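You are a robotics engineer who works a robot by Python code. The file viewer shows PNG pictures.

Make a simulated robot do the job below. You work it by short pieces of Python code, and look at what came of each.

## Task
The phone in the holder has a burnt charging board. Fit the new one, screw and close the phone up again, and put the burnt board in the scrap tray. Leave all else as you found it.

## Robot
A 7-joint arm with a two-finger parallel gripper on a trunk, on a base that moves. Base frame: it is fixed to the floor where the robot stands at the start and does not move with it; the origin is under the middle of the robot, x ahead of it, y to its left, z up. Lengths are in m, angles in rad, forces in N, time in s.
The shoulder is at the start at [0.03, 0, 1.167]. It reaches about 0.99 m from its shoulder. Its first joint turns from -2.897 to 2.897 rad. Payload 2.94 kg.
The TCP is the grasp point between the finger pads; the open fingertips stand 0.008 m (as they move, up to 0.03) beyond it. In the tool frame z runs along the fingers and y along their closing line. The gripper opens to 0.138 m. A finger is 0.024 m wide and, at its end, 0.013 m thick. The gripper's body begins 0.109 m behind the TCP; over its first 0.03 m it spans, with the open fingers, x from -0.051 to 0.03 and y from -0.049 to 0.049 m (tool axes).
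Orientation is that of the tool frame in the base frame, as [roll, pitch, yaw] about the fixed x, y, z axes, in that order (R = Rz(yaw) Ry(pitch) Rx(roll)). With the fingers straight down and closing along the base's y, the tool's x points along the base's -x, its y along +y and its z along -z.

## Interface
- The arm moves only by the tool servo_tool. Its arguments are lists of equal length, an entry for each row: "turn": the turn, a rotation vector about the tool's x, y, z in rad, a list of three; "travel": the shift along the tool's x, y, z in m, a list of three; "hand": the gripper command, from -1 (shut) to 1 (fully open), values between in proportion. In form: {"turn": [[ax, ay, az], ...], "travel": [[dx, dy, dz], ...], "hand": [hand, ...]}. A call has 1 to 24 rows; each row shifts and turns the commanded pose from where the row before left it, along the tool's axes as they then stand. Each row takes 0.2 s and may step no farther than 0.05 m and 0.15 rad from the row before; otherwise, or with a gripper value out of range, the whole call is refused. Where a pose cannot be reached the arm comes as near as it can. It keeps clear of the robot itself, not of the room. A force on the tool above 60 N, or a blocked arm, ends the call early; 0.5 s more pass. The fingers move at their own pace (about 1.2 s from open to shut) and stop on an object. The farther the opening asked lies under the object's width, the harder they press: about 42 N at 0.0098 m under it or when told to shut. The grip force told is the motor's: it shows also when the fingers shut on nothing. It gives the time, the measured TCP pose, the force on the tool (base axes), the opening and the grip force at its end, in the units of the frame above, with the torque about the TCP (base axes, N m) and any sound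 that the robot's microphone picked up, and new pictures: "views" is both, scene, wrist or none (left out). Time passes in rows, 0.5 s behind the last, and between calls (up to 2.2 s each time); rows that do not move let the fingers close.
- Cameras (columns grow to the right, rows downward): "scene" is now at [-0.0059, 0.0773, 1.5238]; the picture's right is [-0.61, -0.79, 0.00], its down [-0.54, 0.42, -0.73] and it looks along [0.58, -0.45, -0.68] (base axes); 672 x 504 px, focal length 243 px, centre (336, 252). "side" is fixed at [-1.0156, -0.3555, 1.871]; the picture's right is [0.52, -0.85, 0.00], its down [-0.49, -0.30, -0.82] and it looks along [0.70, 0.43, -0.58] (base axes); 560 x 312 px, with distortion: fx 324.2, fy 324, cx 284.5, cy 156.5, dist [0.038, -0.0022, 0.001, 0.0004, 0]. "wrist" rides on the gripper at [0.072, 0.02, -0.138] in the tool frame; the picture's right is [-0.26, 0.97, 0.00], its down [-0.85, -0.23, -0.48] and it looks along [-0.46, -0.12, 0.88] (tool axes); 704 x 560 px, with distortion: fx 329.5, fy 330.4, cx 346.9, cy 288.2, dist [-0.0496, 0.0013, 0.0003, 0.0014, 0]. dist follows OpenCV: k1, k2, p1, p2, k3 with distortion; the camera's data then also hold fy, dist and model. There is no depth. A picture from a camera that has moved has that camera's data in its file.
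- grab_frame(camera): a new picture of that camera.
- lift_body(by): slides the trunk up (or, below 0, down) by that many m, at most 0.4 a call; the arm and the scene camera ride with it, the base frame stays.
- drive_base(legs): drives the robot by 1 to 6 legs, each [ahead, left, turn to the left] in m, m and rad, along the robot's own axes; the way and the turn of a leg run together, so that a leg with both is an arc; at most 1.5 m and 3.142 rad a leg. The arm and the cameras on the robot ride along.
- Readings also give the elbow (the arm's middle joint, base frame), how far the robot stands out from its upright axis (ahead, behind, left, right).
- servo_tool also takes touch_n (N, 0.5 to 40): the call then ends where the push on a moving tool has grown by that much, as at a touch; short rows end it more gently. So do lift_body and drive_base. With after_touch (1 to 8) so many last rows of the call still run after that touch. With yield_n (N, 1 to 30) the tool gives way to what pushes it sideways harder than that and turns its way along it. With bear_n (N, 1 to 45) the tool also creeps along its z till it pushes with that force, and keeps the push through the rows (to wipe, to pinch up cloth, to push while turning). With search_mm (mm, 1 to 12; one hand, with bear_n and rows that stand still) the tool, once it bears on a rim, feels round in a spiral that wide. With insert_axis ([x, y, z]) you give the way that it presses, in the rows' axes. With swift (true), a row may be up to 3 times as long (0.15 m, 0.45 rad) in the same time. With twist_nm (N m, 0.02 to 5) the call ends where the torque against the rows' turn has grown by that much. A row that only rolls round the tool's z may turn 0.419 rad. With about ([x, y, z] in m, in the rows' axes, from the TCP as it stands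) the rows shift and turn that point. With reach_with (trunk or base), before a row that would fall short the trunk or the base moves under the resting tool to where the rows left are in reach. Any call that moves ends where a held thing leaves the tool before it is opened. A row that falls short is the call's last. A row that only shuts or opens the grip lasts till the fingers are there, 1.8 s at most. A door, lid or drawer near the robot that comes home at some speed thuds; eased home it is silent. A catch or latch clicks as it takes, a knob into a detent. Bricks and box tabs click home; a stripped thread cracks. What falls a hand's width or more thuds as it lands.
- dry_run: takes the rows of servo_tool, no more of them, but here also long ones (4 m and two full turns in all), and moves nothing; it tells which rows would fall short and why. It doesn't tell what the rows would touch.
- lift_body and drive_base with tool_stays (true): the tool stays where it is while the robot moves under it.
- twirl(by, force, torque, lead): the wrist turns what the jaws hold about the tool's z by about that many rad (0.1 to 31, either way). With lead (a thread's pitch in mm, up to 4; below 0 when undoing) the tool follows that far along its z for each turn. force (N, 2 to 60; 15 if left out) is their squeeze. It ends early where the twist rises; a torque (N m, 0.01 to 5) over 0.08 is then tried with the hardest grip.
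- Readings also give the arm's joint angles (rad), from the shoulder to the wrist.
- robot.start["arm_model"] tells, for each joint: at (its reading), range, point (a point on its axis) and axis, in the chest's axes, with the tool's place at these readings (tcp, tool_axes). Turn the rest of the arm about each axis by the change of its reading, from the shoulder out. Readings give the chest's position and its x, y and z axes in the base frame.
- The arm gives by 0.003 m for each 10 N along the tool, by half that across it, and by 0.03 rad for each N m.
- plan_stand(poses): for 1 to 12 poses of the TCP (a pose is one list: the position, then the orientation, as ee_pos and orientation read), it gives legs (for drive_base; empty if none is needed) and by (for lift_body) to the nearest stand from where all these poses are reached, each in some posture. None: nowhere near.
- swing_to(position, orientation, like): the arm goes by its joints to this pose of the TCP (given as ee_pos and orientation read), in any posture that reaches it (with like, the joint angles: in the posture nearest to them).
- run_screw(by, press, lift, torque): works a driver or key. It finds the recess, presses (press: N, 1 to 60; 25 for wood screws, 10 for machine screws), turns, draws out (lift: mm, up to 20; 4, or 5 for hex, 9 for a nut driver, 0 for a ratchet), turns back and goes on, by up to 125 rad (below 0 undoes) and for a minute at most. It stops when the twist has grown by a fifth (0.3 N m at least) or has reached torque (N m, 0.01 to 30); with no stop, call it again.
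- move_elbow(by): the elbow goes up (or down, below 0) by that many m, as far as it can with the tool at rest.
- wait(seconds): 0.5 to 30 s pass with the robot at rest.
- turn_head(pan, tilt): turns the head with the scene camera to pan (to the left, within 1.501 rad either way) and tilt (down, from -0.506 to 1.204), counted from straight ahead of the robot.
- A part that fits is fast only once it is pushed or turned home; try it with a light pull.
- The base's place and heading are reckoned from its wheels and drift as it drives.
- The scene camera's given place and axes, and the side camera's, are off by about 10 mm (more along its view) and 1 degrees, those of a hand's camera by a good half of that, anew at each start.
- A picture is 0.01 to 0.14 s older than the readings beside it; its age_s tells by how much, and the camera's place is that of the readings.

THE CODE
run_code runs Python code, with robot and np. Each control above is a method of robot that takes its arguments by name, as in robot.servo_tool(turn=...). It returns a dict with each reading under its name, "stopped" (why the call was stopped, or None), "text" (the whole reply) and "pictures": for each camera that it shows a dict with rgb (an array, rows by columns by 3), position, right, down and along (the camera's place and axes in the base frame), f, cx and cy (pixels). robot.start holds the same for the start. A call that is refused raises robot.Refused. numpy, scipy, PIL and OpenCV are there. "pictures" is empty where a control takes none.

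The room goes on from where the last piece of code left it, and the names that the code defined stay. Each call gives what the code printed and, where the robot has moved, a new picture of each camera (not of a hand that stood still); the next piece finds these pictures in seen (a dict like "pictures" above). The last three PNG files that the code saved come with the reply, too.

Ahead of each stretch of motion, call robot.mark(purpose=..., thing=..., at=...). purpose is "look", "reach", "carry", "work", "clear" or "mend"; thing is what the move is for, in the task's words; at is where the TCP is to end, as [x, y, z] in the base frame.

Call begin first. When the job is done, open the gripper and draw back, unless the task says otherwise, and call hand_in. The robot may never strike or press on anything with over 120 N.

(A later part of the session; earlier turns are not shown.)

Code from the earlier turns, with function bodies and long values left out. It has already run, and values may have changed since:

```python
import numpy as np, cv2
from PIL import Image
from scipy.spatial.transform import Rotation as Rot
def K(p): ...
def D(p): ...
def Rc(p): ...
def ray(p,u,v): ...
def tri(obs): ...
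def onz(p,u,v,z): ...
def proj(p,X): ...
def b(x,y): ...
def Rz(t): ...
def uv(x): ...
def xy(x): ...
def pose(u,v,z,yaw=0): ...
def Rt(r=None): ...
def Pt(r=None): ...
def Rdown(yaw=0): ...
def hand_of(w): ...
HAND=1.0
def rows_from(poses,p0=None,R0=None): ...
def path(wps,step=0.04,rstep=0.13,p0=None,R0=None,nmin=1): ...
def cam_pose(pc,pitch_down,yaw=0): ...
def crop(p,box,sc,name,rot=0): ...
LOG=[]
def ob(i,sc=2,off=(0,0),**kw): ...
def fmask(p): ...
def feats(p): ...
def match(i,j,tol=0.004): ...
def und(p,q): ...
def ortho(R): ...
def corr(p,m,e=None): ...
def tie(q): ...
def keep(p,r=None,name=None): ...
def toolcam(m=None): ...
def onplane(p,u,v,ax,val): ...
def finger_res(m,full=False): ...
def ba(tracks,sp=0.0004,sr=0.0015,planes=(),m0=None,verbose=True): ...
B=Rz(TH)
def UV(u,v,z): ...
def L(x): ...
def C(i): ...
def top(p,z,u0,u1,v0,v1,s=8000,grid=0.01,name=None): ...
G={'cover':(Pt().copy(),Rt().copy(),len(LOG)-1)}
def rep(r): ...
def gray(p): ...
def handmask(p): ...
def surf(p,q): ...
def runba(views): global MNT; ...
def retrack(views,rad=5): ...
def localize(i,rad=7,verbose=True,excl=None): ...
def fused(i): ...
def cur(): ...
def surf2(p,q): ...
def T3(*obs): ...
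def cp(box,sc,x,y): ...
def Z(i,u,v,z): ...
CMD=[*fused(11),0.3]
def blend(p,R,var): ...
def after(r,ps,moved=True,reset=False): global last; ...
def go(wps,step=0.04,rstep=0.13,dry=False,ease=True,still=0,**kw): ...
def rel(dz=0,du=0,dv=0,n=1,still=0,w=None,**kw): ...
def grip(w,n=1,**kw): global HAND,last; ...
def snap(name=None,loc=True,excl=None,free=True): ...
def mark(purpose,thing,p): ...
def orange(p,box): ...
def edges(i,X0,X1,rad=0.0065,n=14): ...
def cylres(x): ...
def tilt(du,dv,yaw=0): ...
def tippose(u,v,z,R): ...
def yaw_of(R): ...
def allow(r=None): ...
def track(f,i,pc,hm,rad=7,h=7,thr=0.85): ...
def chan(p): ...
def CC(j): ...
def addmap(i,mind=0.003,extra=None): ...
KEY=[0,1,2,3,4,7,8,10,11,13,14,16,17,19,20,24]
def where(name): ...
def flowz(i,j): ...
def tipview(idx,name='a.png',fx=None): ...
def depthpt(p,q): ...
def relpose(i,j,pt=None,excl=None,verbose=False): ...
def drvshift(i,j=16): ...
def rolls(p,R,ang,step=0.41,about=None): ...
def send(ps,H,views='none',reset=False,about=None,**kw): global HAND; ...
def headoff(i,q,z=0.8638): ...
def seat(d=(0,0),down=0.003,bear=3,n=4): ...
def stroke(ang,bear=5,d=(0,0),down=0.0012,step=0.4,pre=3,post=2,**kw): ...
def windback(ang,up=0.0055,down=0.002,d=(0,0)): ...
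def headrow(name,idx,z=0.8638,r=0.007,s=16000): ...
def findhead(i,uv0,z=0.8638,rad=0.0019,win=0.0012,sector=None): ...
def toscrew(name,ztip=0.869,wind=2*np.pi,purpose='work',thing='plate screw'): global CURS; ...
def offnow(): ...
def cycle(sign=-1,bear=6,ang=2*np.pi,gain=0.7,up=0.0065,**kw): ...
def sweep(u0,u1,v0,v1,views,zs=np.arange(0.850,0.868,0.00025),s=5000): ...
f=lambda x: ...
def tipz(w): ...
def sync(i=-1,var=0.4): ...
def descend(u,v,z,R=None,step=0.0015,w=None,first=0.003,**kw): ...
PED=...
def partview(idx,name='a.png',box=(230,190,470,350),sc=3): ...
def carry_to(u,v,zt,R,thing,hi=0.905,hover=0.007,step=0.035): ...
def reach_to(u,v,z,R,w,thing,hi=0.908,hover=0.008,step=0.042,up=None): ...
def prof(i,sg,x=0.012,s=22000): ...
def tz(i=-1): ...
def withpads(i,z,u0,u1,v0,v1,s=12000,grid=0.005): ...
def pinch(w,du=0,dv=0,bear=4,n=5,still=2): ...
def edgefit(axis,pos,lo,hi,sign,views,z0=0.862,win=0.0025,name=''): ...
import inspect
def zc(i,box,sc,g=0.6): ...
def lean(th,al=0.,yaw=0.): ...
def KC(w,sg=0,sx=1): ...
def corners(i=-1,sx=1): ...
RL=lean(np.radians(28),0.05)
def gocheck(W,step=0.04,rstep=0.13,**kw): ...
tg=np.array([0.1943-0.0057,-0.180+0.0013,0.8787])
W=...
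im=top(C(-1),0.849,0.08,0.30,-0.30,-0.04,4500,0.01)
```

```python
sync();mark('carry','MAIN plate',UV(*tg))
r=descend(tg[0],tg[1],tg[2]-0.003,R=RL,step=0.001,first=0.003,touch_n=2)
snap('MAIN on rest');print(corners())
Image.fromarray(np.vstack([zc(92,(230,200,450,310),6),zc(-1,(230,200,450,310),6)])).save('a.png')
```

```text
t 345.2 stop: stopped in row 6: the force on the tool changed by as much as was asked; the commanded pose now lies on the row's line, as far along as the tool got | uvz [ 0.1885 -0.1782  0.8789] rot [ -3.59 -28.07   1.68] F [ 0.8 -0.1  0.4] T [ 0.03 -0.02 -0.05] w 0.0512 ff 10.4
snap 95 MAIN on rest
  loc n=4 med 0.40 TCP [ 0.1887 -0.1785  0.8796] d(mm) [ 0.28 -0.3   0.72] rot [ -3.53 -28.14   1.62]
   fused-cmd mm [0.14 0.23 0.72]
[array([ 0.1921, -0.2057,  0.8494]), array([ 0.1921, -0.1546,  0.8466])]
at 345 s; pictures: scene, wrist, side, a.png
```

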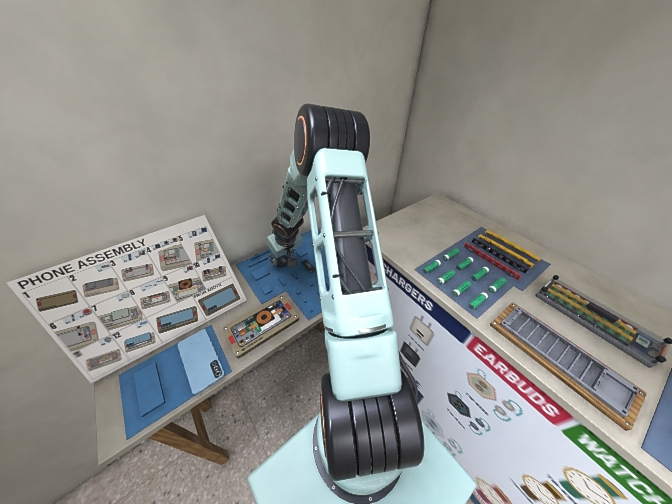

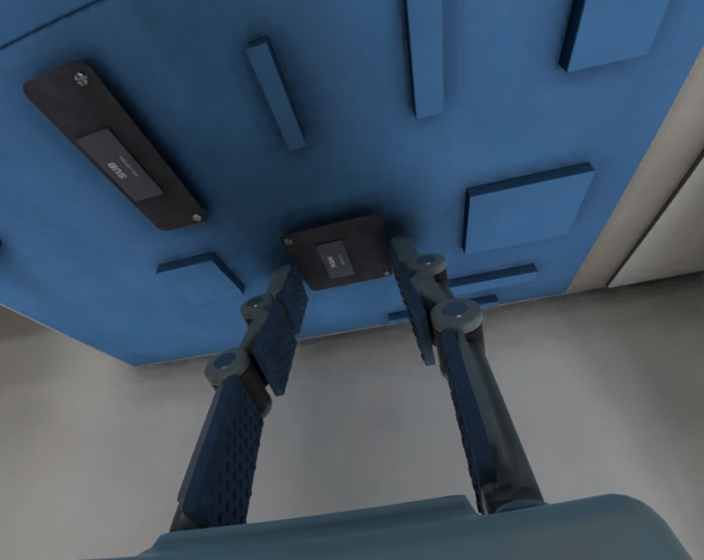

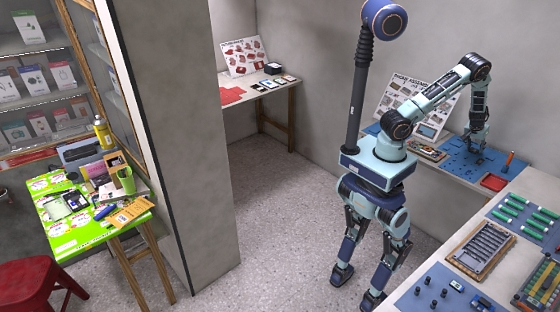

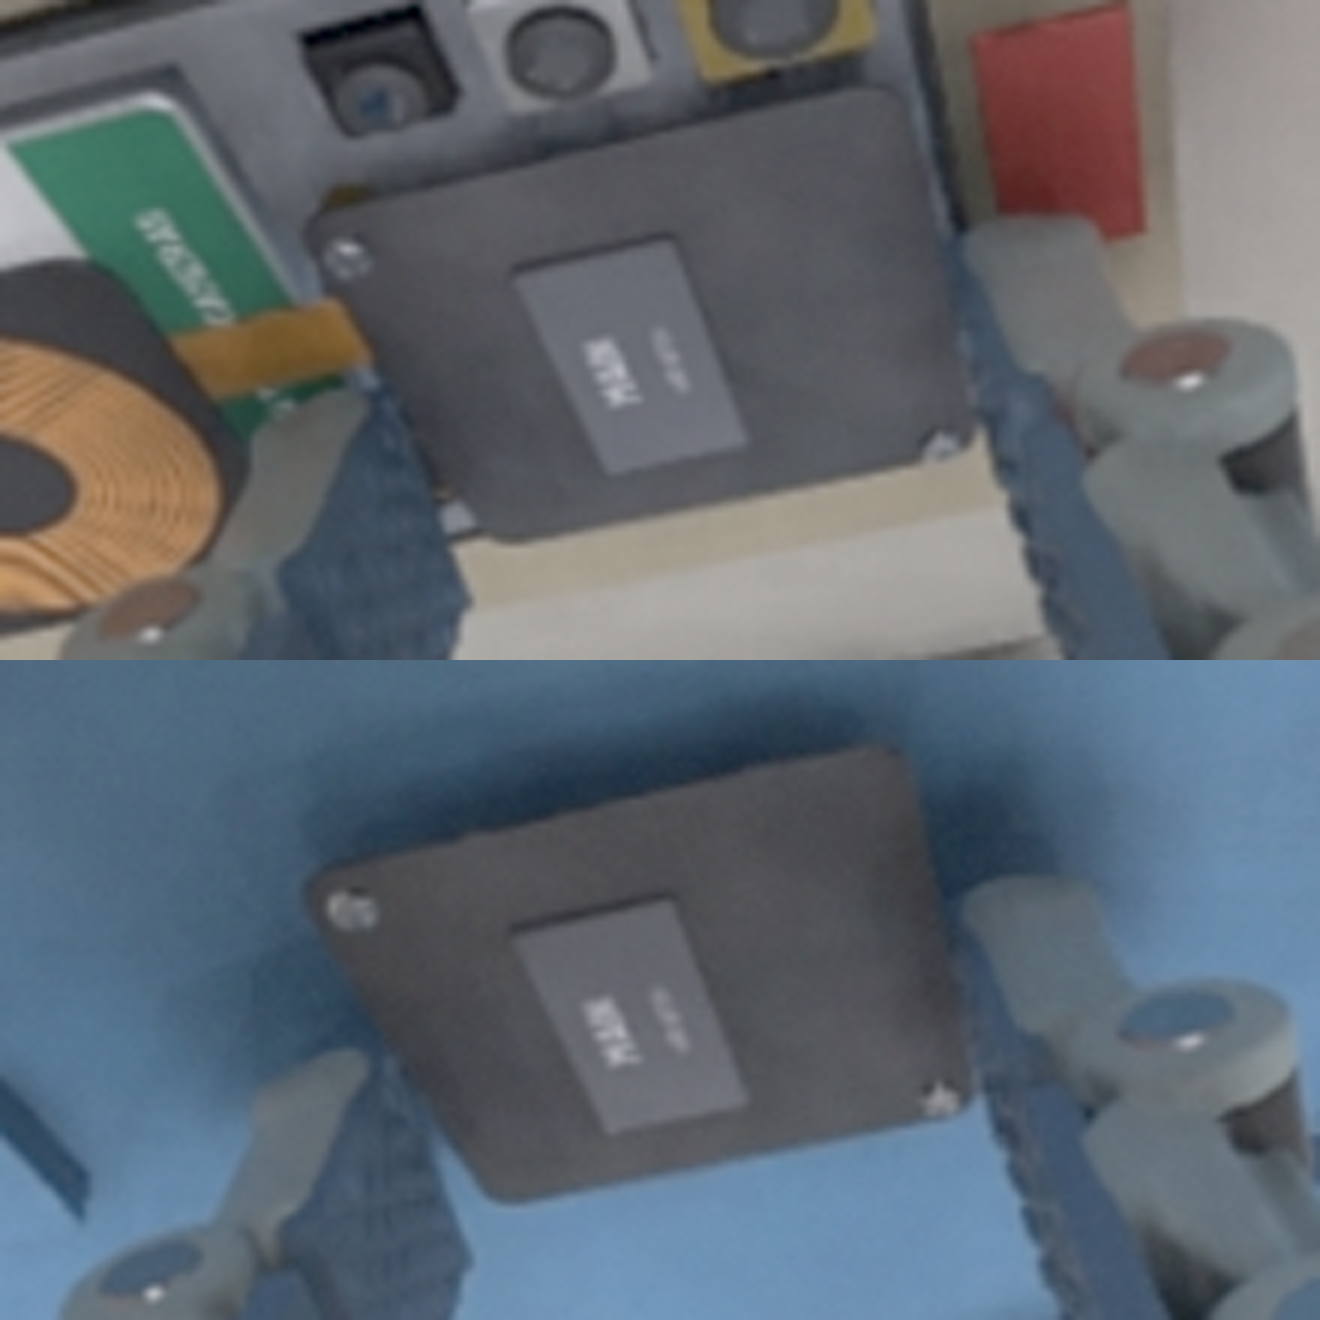

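```python
G['main_rest']=(fused(-1),LOG[-1]['w'],len(LOG)-1);sync()
def slerp(Ra,Rb,t): return Rot.from_rotvec(Rot.from_matrix(Rb@Ra.T).as_rotvec()*t).as_matrix()@Ra
RC_=lean(np.radians(-28),0.055,-np.pi/2)
Xh=UV(0.0067,-0.0135,0.859+0.006);Ph=Xh-RC_@KC(0.057,0,-1);print(L(Ph),uv(RC_[:,2]))
mark('clear','MAIN plate',CMD[0]+[0,0,0.015]);r=grip(0.057);snap('MAIN released')
a=L(CMD[0]);b=L(Ph);R0=CMD[1]
W=[(UV(a[0],a[1],a[2]+0.014),R0),(UV(a[0]-0.015,a[1]+0.012,0.912),slerp(R0,RC_,0.07)),(UV(b[0]+0.012,b[1]-0.01,0.912),slerp(R0,RC_,0.97)),(Ph,RC_,None,0.01)]
mark('reach','coil',Ph);r=gocheck(W,step=0.04,rstep=0.145)
if r: snap('over coil');print(corners(-1,-1));print(np.round(r['joint angles'],2))
im=top(C(-1),0.8613,-0.045,0.045,-0.09,0.09,8000,0.01);Image.fromarray((255*(im/255.)**0.7).astype('u1')).save('a.png')
```

```text
[ 0.0084 -0.0166  0.8964] [-0.0485  0.4695 -0.8816]
t 345.7 stop: None | uvz [ 0.1887 -0.1799  0.8806] rot [ -3.59 -28.07   1.68] F [ 0.8 -0.3 -0.5] T [ 0.04  0.02 -0.01] w 0.0568 ff 0.0
   > mean force: [-0.01, -0.15, 0.18]
snap 96 MAIN released
  loc n=3 med 0.88 TCP [ 0.1884 -0.1796  0.8805] d(mm) [-0.31  0.29 -0.14] rot [ -3.59 -28.09   1.72]
   fused-cmd mm [-0.38 -1.12  0.84]
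t 349.6 stop: None | uvz [ 0.0083 -0.0169  0.8989] rot [ -3.93  28.02 -91.89] F [0.1 0.  0.2] T [-0.01 -0.03 -0.01] w 0.0568 ff 0.2
   meas-cmd mm [-0.12 -0.28  2.51]
snap 97 over coil
  loc n=40 med 0.11 TCP [ 0.009  -0.0175  0.8988] d(mm) [ 0.72 -0.59 -0.13] rot [ -3.92  28.01 -91.89]
   fused-cmd mm [ 0.65 -0.76  1.37]
[array([-0.0212, -0.0143,  0.8691]), array([ 0.0355, -0.0143,  0.8657])]
[0.69 0.74 0.49 1.96 0.2  0.71 1.14]
at 350 s; pictures: scene, wrist, side, a.png
```

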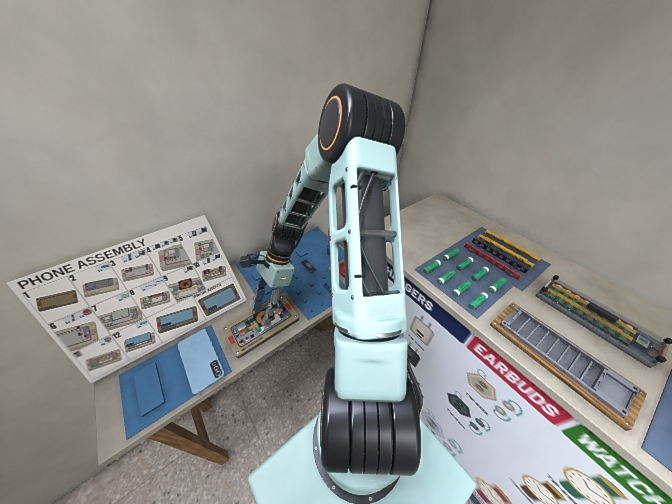

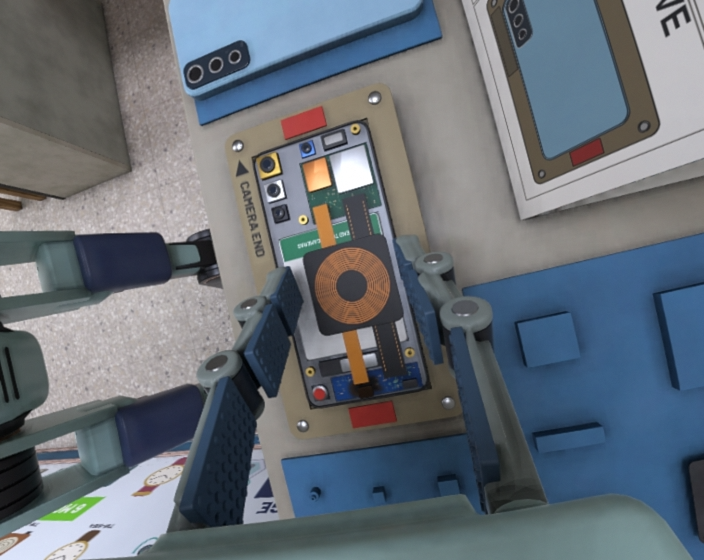

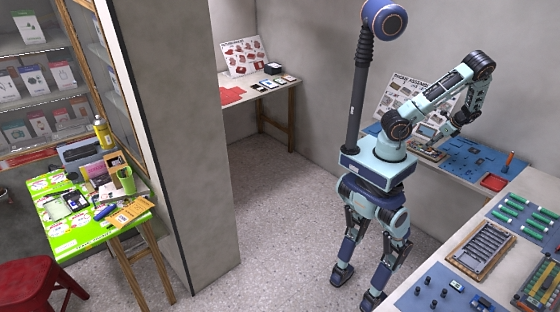

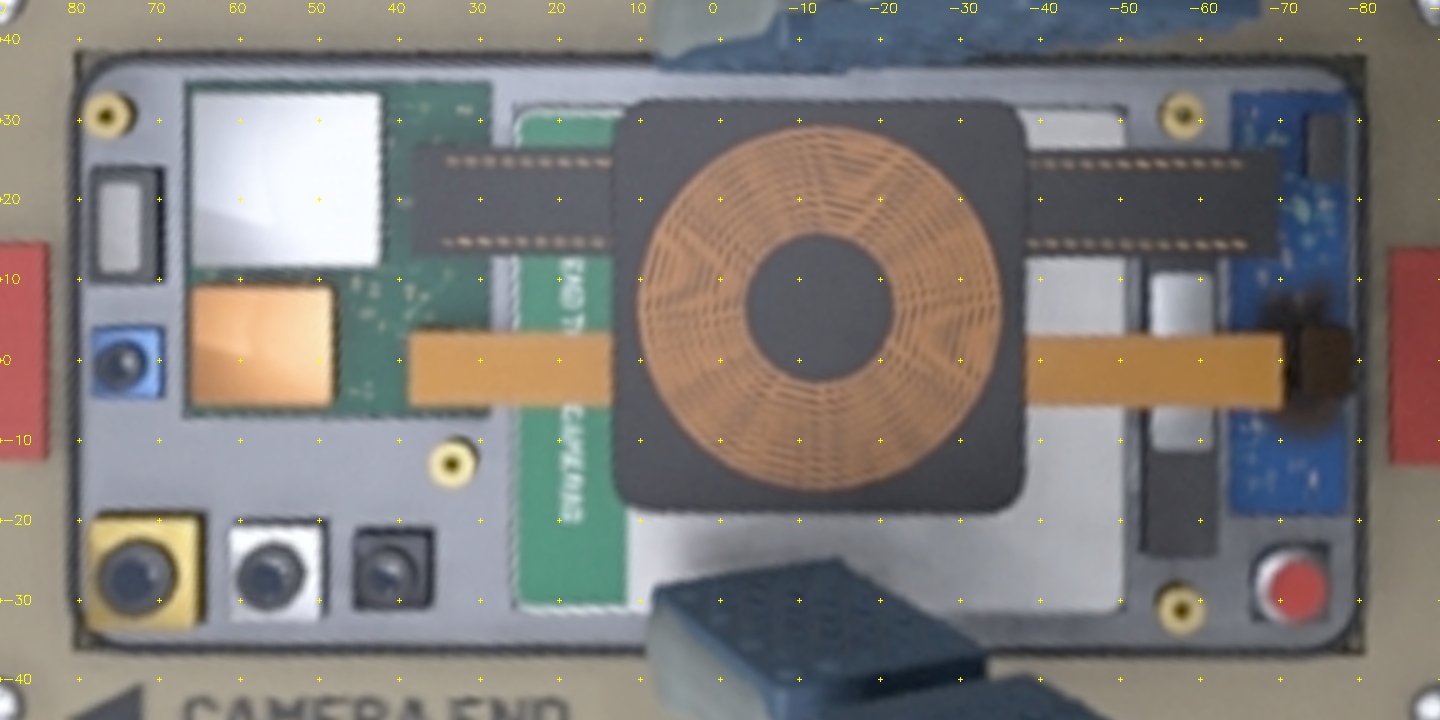

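```python
sync();a=L(CMD[0]);mark('reach','coil',UV(a[0]-0.0006,a[1]+0.0008,a[2]-0.0086))
r=descend(a[0]-0.0006,a[1]+0.0008,a[2]-0.0115,step=0.0008,first=0.004,touch_n=2)
snap('coil touch');print(corners(-1,-1))
Image.fromarray(zc(-1,(260,210,450,350),6)).save('a.png')
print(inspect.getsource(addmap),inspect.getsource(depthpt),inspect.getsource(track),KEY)
```

```text
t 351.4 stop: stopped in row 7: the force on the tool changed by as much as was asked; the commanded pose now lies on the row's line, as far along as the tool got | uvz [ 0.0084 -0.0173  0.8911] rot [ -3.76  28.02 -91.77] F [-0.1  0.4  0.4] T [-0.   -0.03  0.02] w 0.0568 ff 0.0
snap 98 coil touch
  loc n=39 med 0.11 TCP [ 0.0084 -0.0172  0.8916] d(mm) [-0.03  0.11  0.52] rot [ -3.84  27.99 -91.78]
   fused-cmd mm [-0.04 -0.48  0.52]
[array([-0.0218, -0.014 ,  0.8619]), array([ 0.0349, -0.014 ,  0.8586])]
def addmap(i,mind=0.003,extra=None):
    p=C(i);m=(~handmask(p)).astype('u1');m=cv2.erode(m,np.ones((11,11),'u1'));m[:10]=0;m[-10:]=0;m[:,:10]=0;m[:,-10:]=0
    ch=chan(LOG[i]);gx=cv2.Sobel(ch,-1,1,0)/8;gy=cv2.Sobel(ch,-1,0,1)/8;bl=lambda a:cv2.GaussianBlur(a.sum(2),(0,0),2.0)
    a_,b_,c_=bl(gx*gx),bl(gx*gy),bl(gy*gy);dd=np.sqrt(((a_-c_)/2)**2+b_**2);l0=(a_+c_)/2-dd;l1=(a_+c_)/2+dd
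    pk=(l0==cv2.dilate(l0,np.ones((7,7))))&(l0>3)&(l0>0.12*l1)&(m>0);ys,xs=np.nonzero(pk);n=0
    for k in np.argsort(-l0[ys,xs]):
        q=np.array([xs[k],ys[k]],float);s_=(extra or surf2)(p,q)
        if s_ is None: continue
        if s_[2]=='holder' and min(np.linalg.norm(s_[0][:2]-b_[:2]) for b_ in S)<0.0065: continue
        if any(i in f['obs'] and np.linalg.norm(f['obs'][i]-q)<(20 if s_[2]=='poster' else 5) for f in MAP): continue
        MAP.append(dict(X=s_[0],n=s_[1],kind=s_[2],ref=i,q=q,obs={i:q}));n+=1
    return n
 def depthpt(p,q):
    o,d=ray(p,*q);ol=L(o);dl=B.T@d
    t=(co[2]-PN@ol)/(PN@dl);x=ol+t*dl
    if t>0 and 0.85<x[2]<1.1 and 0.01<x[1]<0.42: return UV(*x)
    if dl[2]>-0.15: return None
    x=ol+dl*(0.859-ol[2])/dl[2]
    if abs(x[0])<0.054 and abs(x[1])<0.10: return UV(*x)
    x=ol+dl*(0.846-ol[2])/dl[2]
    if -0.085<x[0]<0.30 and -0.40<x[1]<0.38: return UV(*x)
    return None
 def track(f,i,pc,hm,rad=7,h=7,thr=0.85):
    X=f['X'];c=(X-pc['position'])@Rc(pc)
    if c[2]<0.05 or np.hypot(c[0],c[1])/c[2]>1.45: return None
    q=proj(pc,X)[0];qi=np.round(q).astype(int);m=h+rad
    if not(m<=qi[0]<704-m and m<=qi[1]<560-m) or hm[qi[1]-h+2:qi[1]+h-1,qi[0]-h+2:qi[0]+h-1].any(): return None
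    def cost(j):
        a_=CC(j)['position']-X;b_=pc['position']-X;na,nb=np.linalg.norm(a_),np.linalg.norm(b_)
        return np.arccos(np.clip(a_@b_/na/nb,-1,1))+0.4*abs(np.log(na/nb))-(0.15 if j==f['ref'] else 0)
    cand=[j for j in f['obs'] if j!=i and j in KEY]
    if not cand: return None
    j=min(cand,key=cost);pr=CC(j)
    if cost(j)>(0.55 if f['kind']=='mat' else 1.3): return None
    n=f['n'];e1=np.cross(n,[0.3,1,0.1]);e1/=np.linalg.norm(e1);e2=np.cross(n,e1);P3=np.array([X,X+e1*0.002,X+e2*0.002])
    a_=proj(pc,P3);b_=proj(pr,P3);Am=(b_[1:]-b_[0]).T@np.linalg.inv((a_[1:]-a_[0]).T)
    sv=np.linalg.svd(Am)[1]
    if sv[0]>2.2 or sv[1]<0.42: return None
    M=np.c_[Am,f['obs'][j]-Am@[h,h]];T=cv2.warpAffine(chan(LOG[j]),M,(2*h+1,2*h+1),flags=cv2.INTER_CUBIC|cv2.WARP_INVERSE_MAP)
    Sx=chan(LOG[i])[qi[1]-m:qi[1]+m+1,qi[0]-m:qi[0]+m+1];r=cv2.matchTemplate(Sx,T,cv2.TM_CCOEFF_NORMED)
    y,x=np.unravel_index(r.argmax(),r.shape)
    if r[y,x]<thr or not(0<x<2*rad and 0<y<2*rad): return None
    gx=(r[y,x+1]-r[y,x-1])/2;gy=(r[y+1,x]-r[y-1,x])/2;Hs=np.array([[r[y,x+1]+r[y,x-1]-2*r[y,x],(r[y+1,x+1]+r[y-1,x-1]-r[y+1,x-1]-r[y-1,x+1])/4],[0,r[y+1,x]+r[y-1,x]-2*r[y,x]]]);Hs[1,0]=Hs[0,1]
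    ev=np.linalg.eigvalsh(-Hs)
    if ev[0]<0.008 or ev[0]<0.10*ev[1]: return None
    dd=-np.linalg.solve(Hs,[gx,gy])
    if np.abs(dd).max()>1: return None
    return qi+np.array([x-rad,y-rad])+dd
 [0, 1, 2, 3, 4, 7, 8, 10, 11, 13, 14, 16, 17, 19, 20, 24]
at 351 s; pictures: scene, wrist, side, a.png
```

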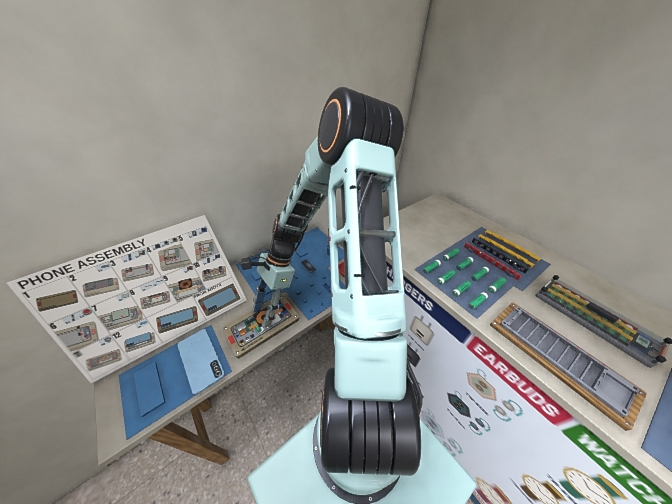

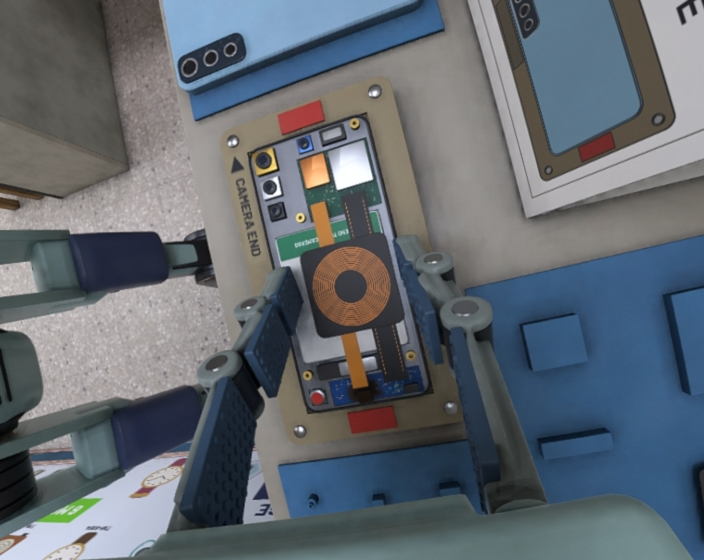

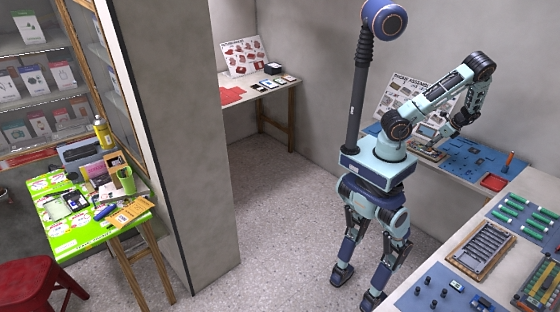

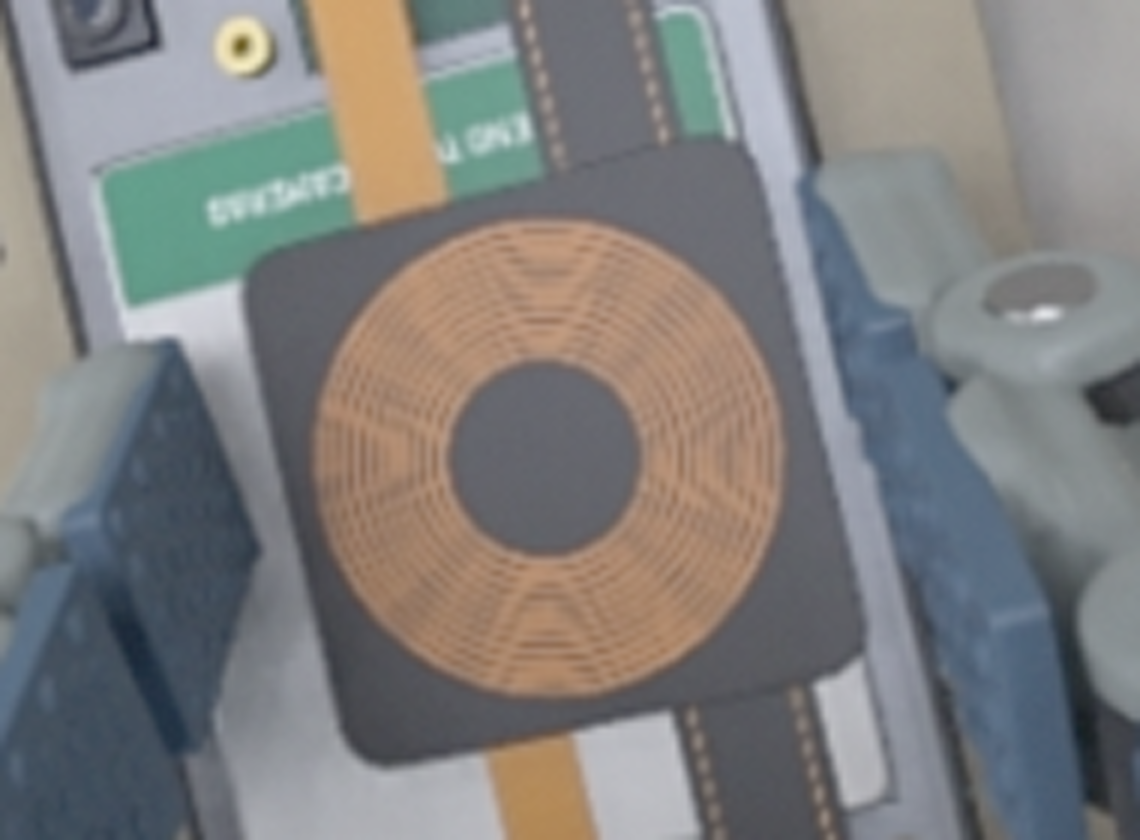

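```python
sync()
r=rel(dz=-0.0016,n=2,still=2,w=0.053)
snap('coil near');print(corners(-1,-1))
print(r['text'][:900])
Ts=[robot.grab_frame(camera='wrist') for k in range(1)];print(Ts[0].keys())
Image.fromarray(zc(-1,(260,210,450,350),6)).save('a.png')
```

```text
t 352.3 stop: None | uvz [ 0.0084 -0.0173  0.8906] rot [ -3.7   28.02 -91.66] F [-0.9  0.1  3.2] T [ 0.02 -0.11 -0.01] w 0.0527 ff 0.1
   > mean force: [0.01, -0.24, 2.67]
snap 99 coil near
  loc n=39 med 0.10 TCP [ 0.0085 -0.0172  0.8911] d(mm) [0.1  0.08 0.55] rot [ -3.72  28.02 -91.7 ]
   fused-cmd mm [ 0.13 -0.03  1.13]
[array([-0.0196, -0.014 ,  0.8611]), array([ 0.033 , -0.0139,  0.8581])]
clock: 352.3
ee_pos: [0.6627, -0.2581, 0.8906]
orientation: [-3.077, -0.489, 1.245]
wrist_force: [-0.8, 0.4, 3.2]
mean force: [0.01, -0.24, 2.67]
torque: [-0.01, -0.11, -0.01]
width: 0.0527
finger_force: 0.1
joint angles: [0.689, 0.756, 0.49, 1.967, 0.195, 0.689, 1.133]
elbow: [0.4272, -0.3485, 1.4084]
joints allow a turn about the tool's z of: [2.443, -5.236]
trunk travel left (down, up): [-0.388, 0.065]
robot x, y, heading: [0.2381, -0.1254, -0.299]
stands out: [0.513, 0.283, 0.283, 0.283]
chest position: [0.2371, -0.1252, 1.1679]
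chest axes: [[0.9555, -0.2951, 0.0002], [0.2951, 0.9555, 0.0], [-0.0002, 0.0001, 1.0]]
head pan, tilt: [-0.661, 0.749]
dict_keys(['stopped', 'text', 'taken', 'pictures'])
at 352 s; pictures: scene, wrist, side, a.png
```

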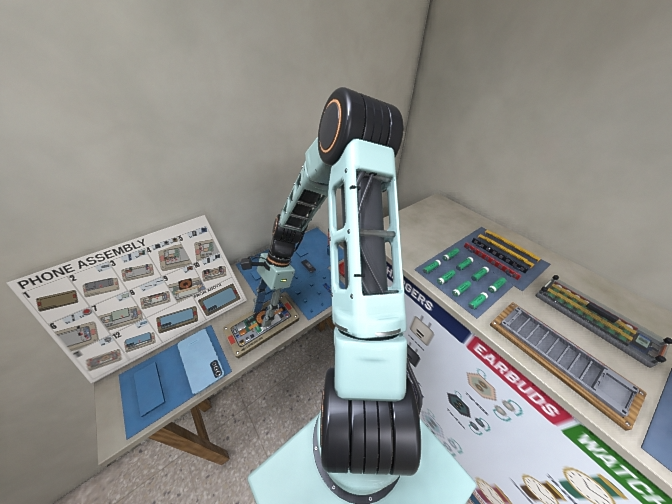

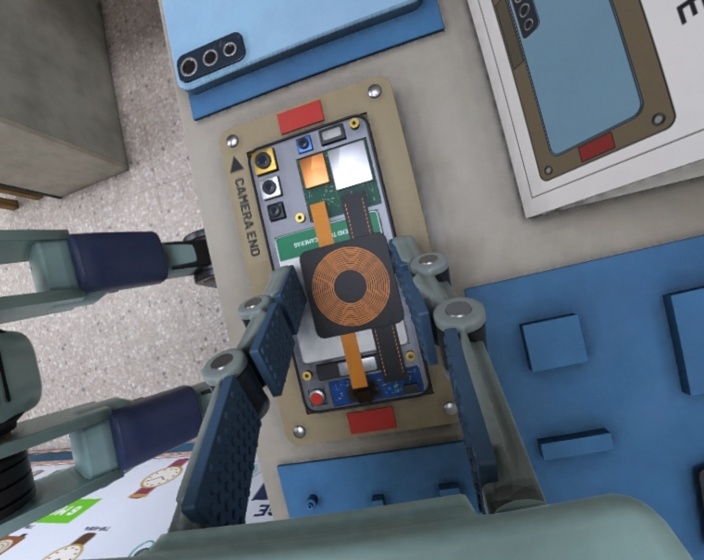

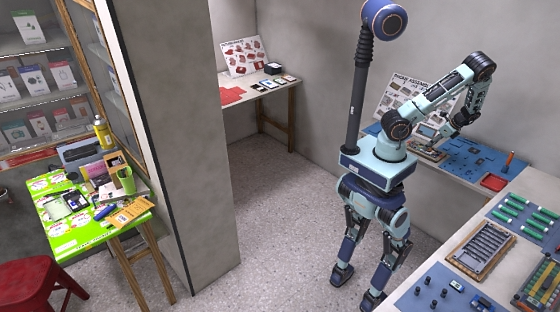

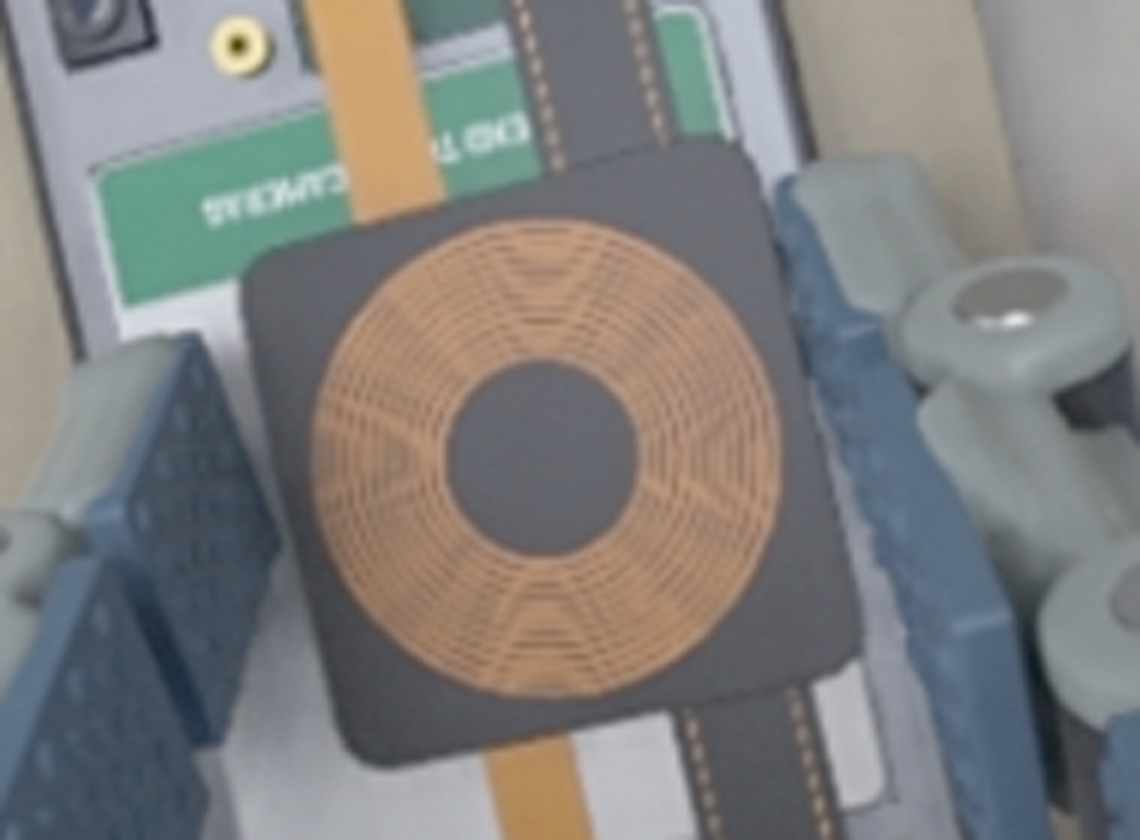

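```python
def pivot(rv_b,pt_tool,d=(0,0,0),n=2,still=1,w=None,**kw):
    X=CMD[0]+CMD[1]@pt_tool;ps=[]
    for k in range(n):
        t=(k+1)/n;R=Rot.from_rotvec(B@np.array(rv_b)*t).as_matrix()@CMD[1];ps.append((X+B@np.array(d)*t-R@pt_tool,R))
    ps+=[ps[-1]]*still
    return send(ps,[HAND if w is None else hand_of(w)]*len(ps),**kw)
r=pivot([0,-0.021,0],KC(0.0527,1,-1),d=(0,0,0.0002),still=2)
snap('coil near 2');print(corners(-1,-1))
```

```text
t 353.5 stop: None | uvz [ 0.0074 -0.0179  0.8917] rot [ -2.73  27.96 -91.09] F [0.6 0.6 5.3] T [ 0.01  0.19 -0.01] w 0.0527 ff 0.7
   > mean force: [0.15, -0.52, 5.34]
snap 100 coil near 2
  loc n=39 med 0.14 TCP [ 0.0079 -0.0171  0.8911] d(mm) [ 0.57  0.83 -0.65] rot [ -2.75  27.94 -91.22]
   fused-cmd mm [0.23 0.08 1.35]
[array([-0.0197, -0.0139,  0.8606]), array([ 0.0329, -0.0139,  0.8583])]
at 353 s; pictures: scene, wrist, side
```

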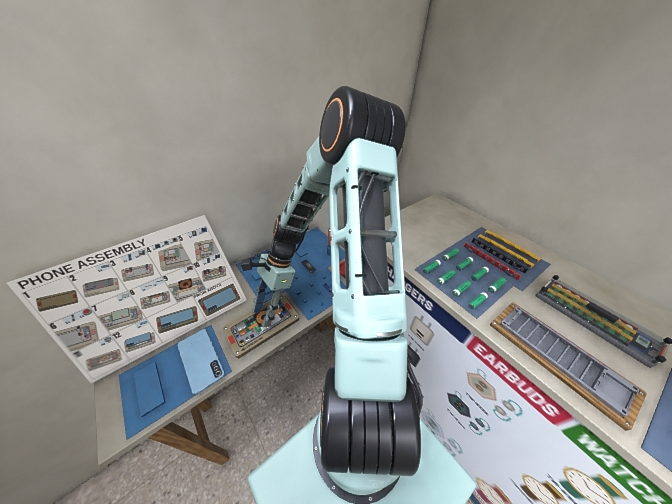

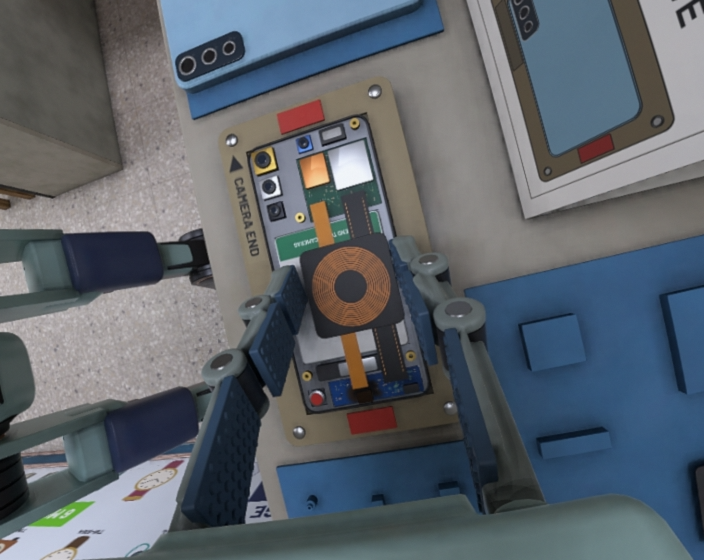

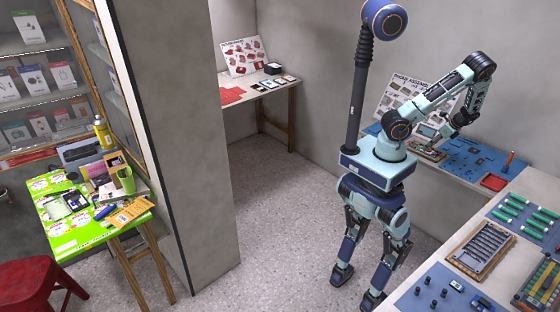

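```python
r=grip(0.0496,n=2)
snap('coil grip');print(corners(-1,-1))
Image.fromarray(zc(-1,(260,210,450,350),6)).save('a.png')
```

```text
t 354.0 stop: None | uvz [ 0.0074 -0.0181  0.8917] rot [ -2.96  27.96 -91.26] F [-0.  -0.3  5.2] T [ 0.    0.13 -0.02] w 0.052 ff 6.1
   > mean force: [0.28, -0.39, 4.78]
snap 101 coil grip
  loc n=39 med 0.12 TCP [ 0.0081 -0.0172  0.8911] d(mm) [ 0.72  0.88 -0.61] rot [ -2.95  28.03 -91.33]
   fused-cmd mm [ 0.44 -0.06  1.39]
[array([-0.0193, -0.014 ,  0.8607]), array([ 0.0327, -0.0139,  0.8583])]
at 354 s; pictures: scene, wrist, side, a.png
```

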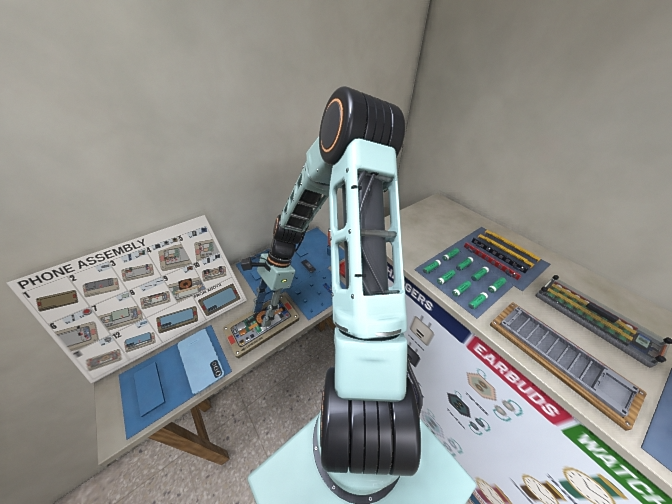

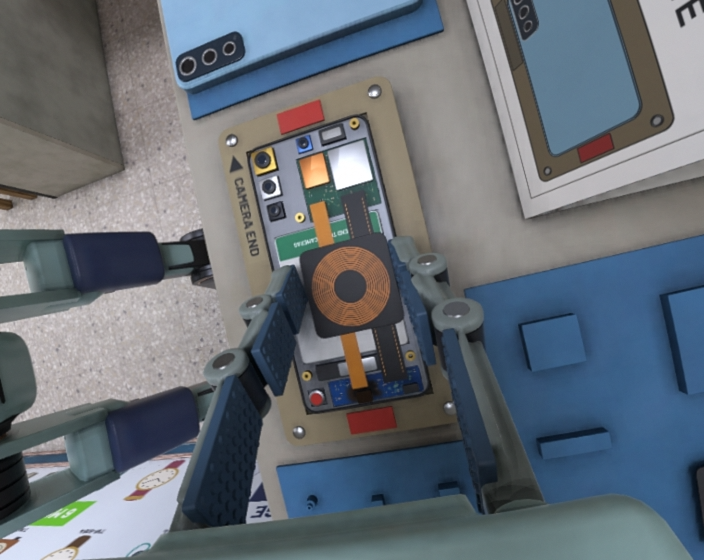

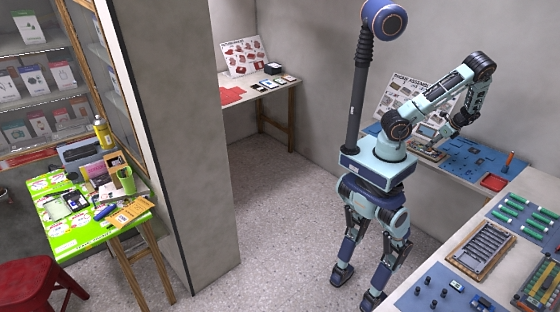

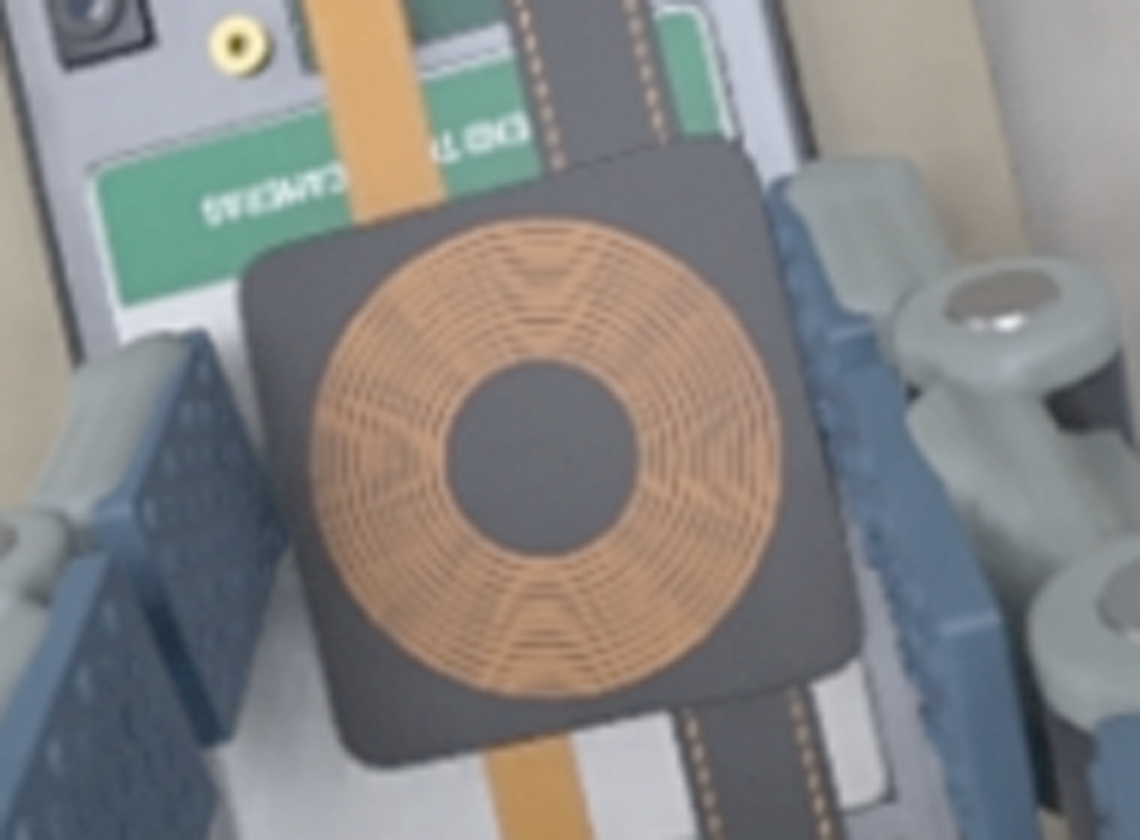

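```python
G['coil']=(fused(-1),LOG[-1]['w'],len(LOG)-1)
mark('carry','coil',CMD[0]+[0,0,0.008])
r=rel(dz=0.008,n=7,touch_n=15)
snap('coil lifted');print(corners(-1,-1))
Image.fromarray(zc(-1,(260,210,450,350),6)).save('a.png')
```

```text
t 355.8 stop: None | uvz [ 0.0075 -0.017   0.8985] rot [ -2.67  28.02 -91.2 ] F [-0.4 -0.4  0.4] T [-0.02  0.02  0.  ] w 0.052 ff 5.8
   > heard: pop
   meas-cmd mm [-0.19  0.13  0.8 ]
snap 102 coil lifted
  loc n=39 med 0.10 TCP [ 0.008  -0.0169  0.8974] d(mm) [ 0.47  0.11 -1.07] rot [ -2.74  27.95 -91.24]
   fused-cmd mm [ 0.35  0.2  -0.53]
[array([-0.0193, -0.0137,  0.8669]), array([ 0.0326, -0.0137,  0.8647])]
at 356 s; pictures: scene, wrist, side, a.png
```

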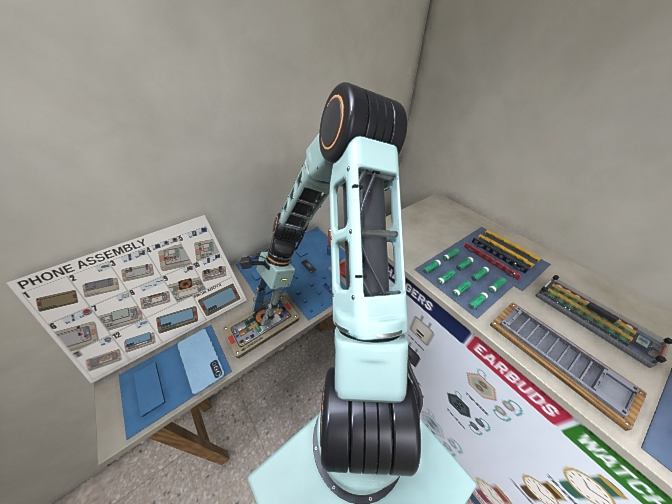

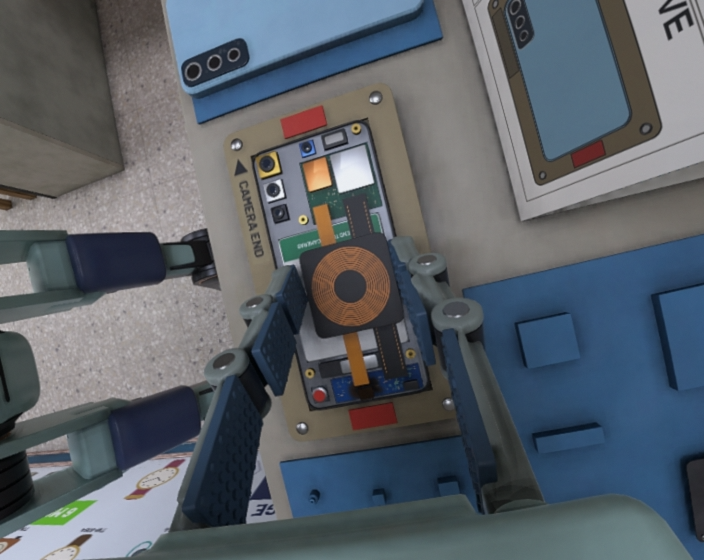

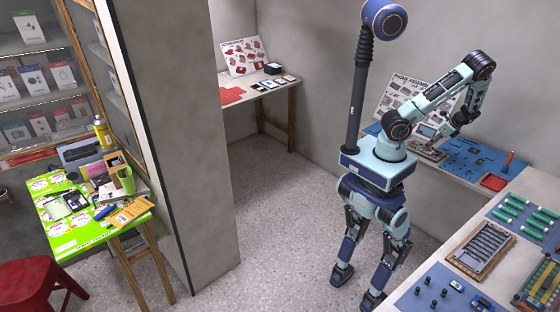

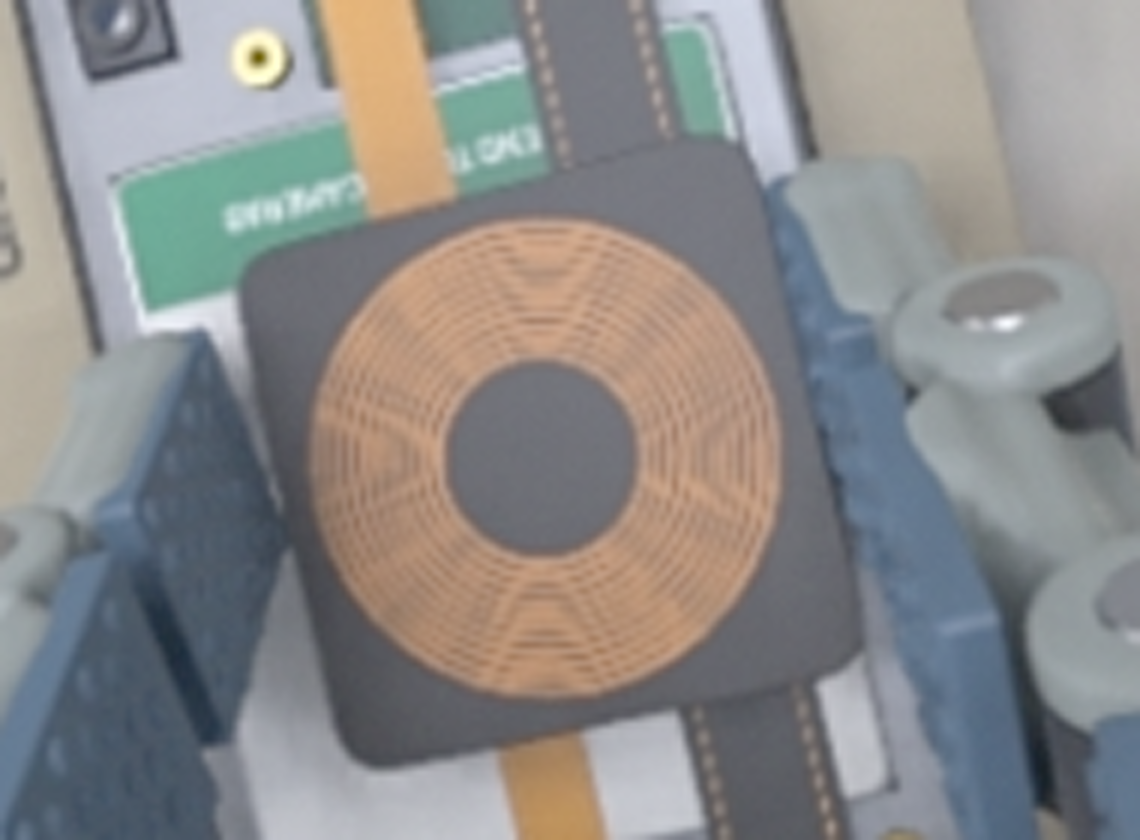

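```python
sync();RCg=CMD[1].copy()
tg=np.array([0.1112,-0.0744,0.8788]);mark('carry','coil',UV(*tg))
W=[(UV(0.014,-0.022,0.903),RCg),(UV(0.098,-0.068,0.899),RCg),(UV(tg[0],tg[1],tg[2]+0.005),RCg,None,0.012)]
r=gocheck(W,step=0.028)
snap('coil over rest');print(corners(-1,-1))
im=top(C(-1),0.8613,-0.045,0.045,-0.09,0.09,8000,0.01);Image.fromarray((255*(im/255.)**0.7).astype('u1')).save('a.png')
```

```text
t 357.6 stop: None | uvz [ 0.1089 -0.0728  0.8828] rot [ -2.78  28.02 -91.2 ] F [-0.5 -0.1 -0.2] T [ 0.02 -0.02  0.01] w 0.052 ff 5.7
   meas-cmd mm [-2.33  1.56 -1.  ]
snap 103 coil over rest
  loc n=31 med 0.18 TCP [ 0.1101 -0.0737  0.8831] d(mm) [ 1.24 -0.87  0.28] rot [ -2.86  27.94 -91.26]
   fused-cmd mm [-0.27  0.14 -0.36]
[array([ 0.0827, -0.0705,  0.8526]), array([ 0.1347, -0.0704,  0.8503])]
at 358 s; pictures: scene, wrist, side, a.png
```

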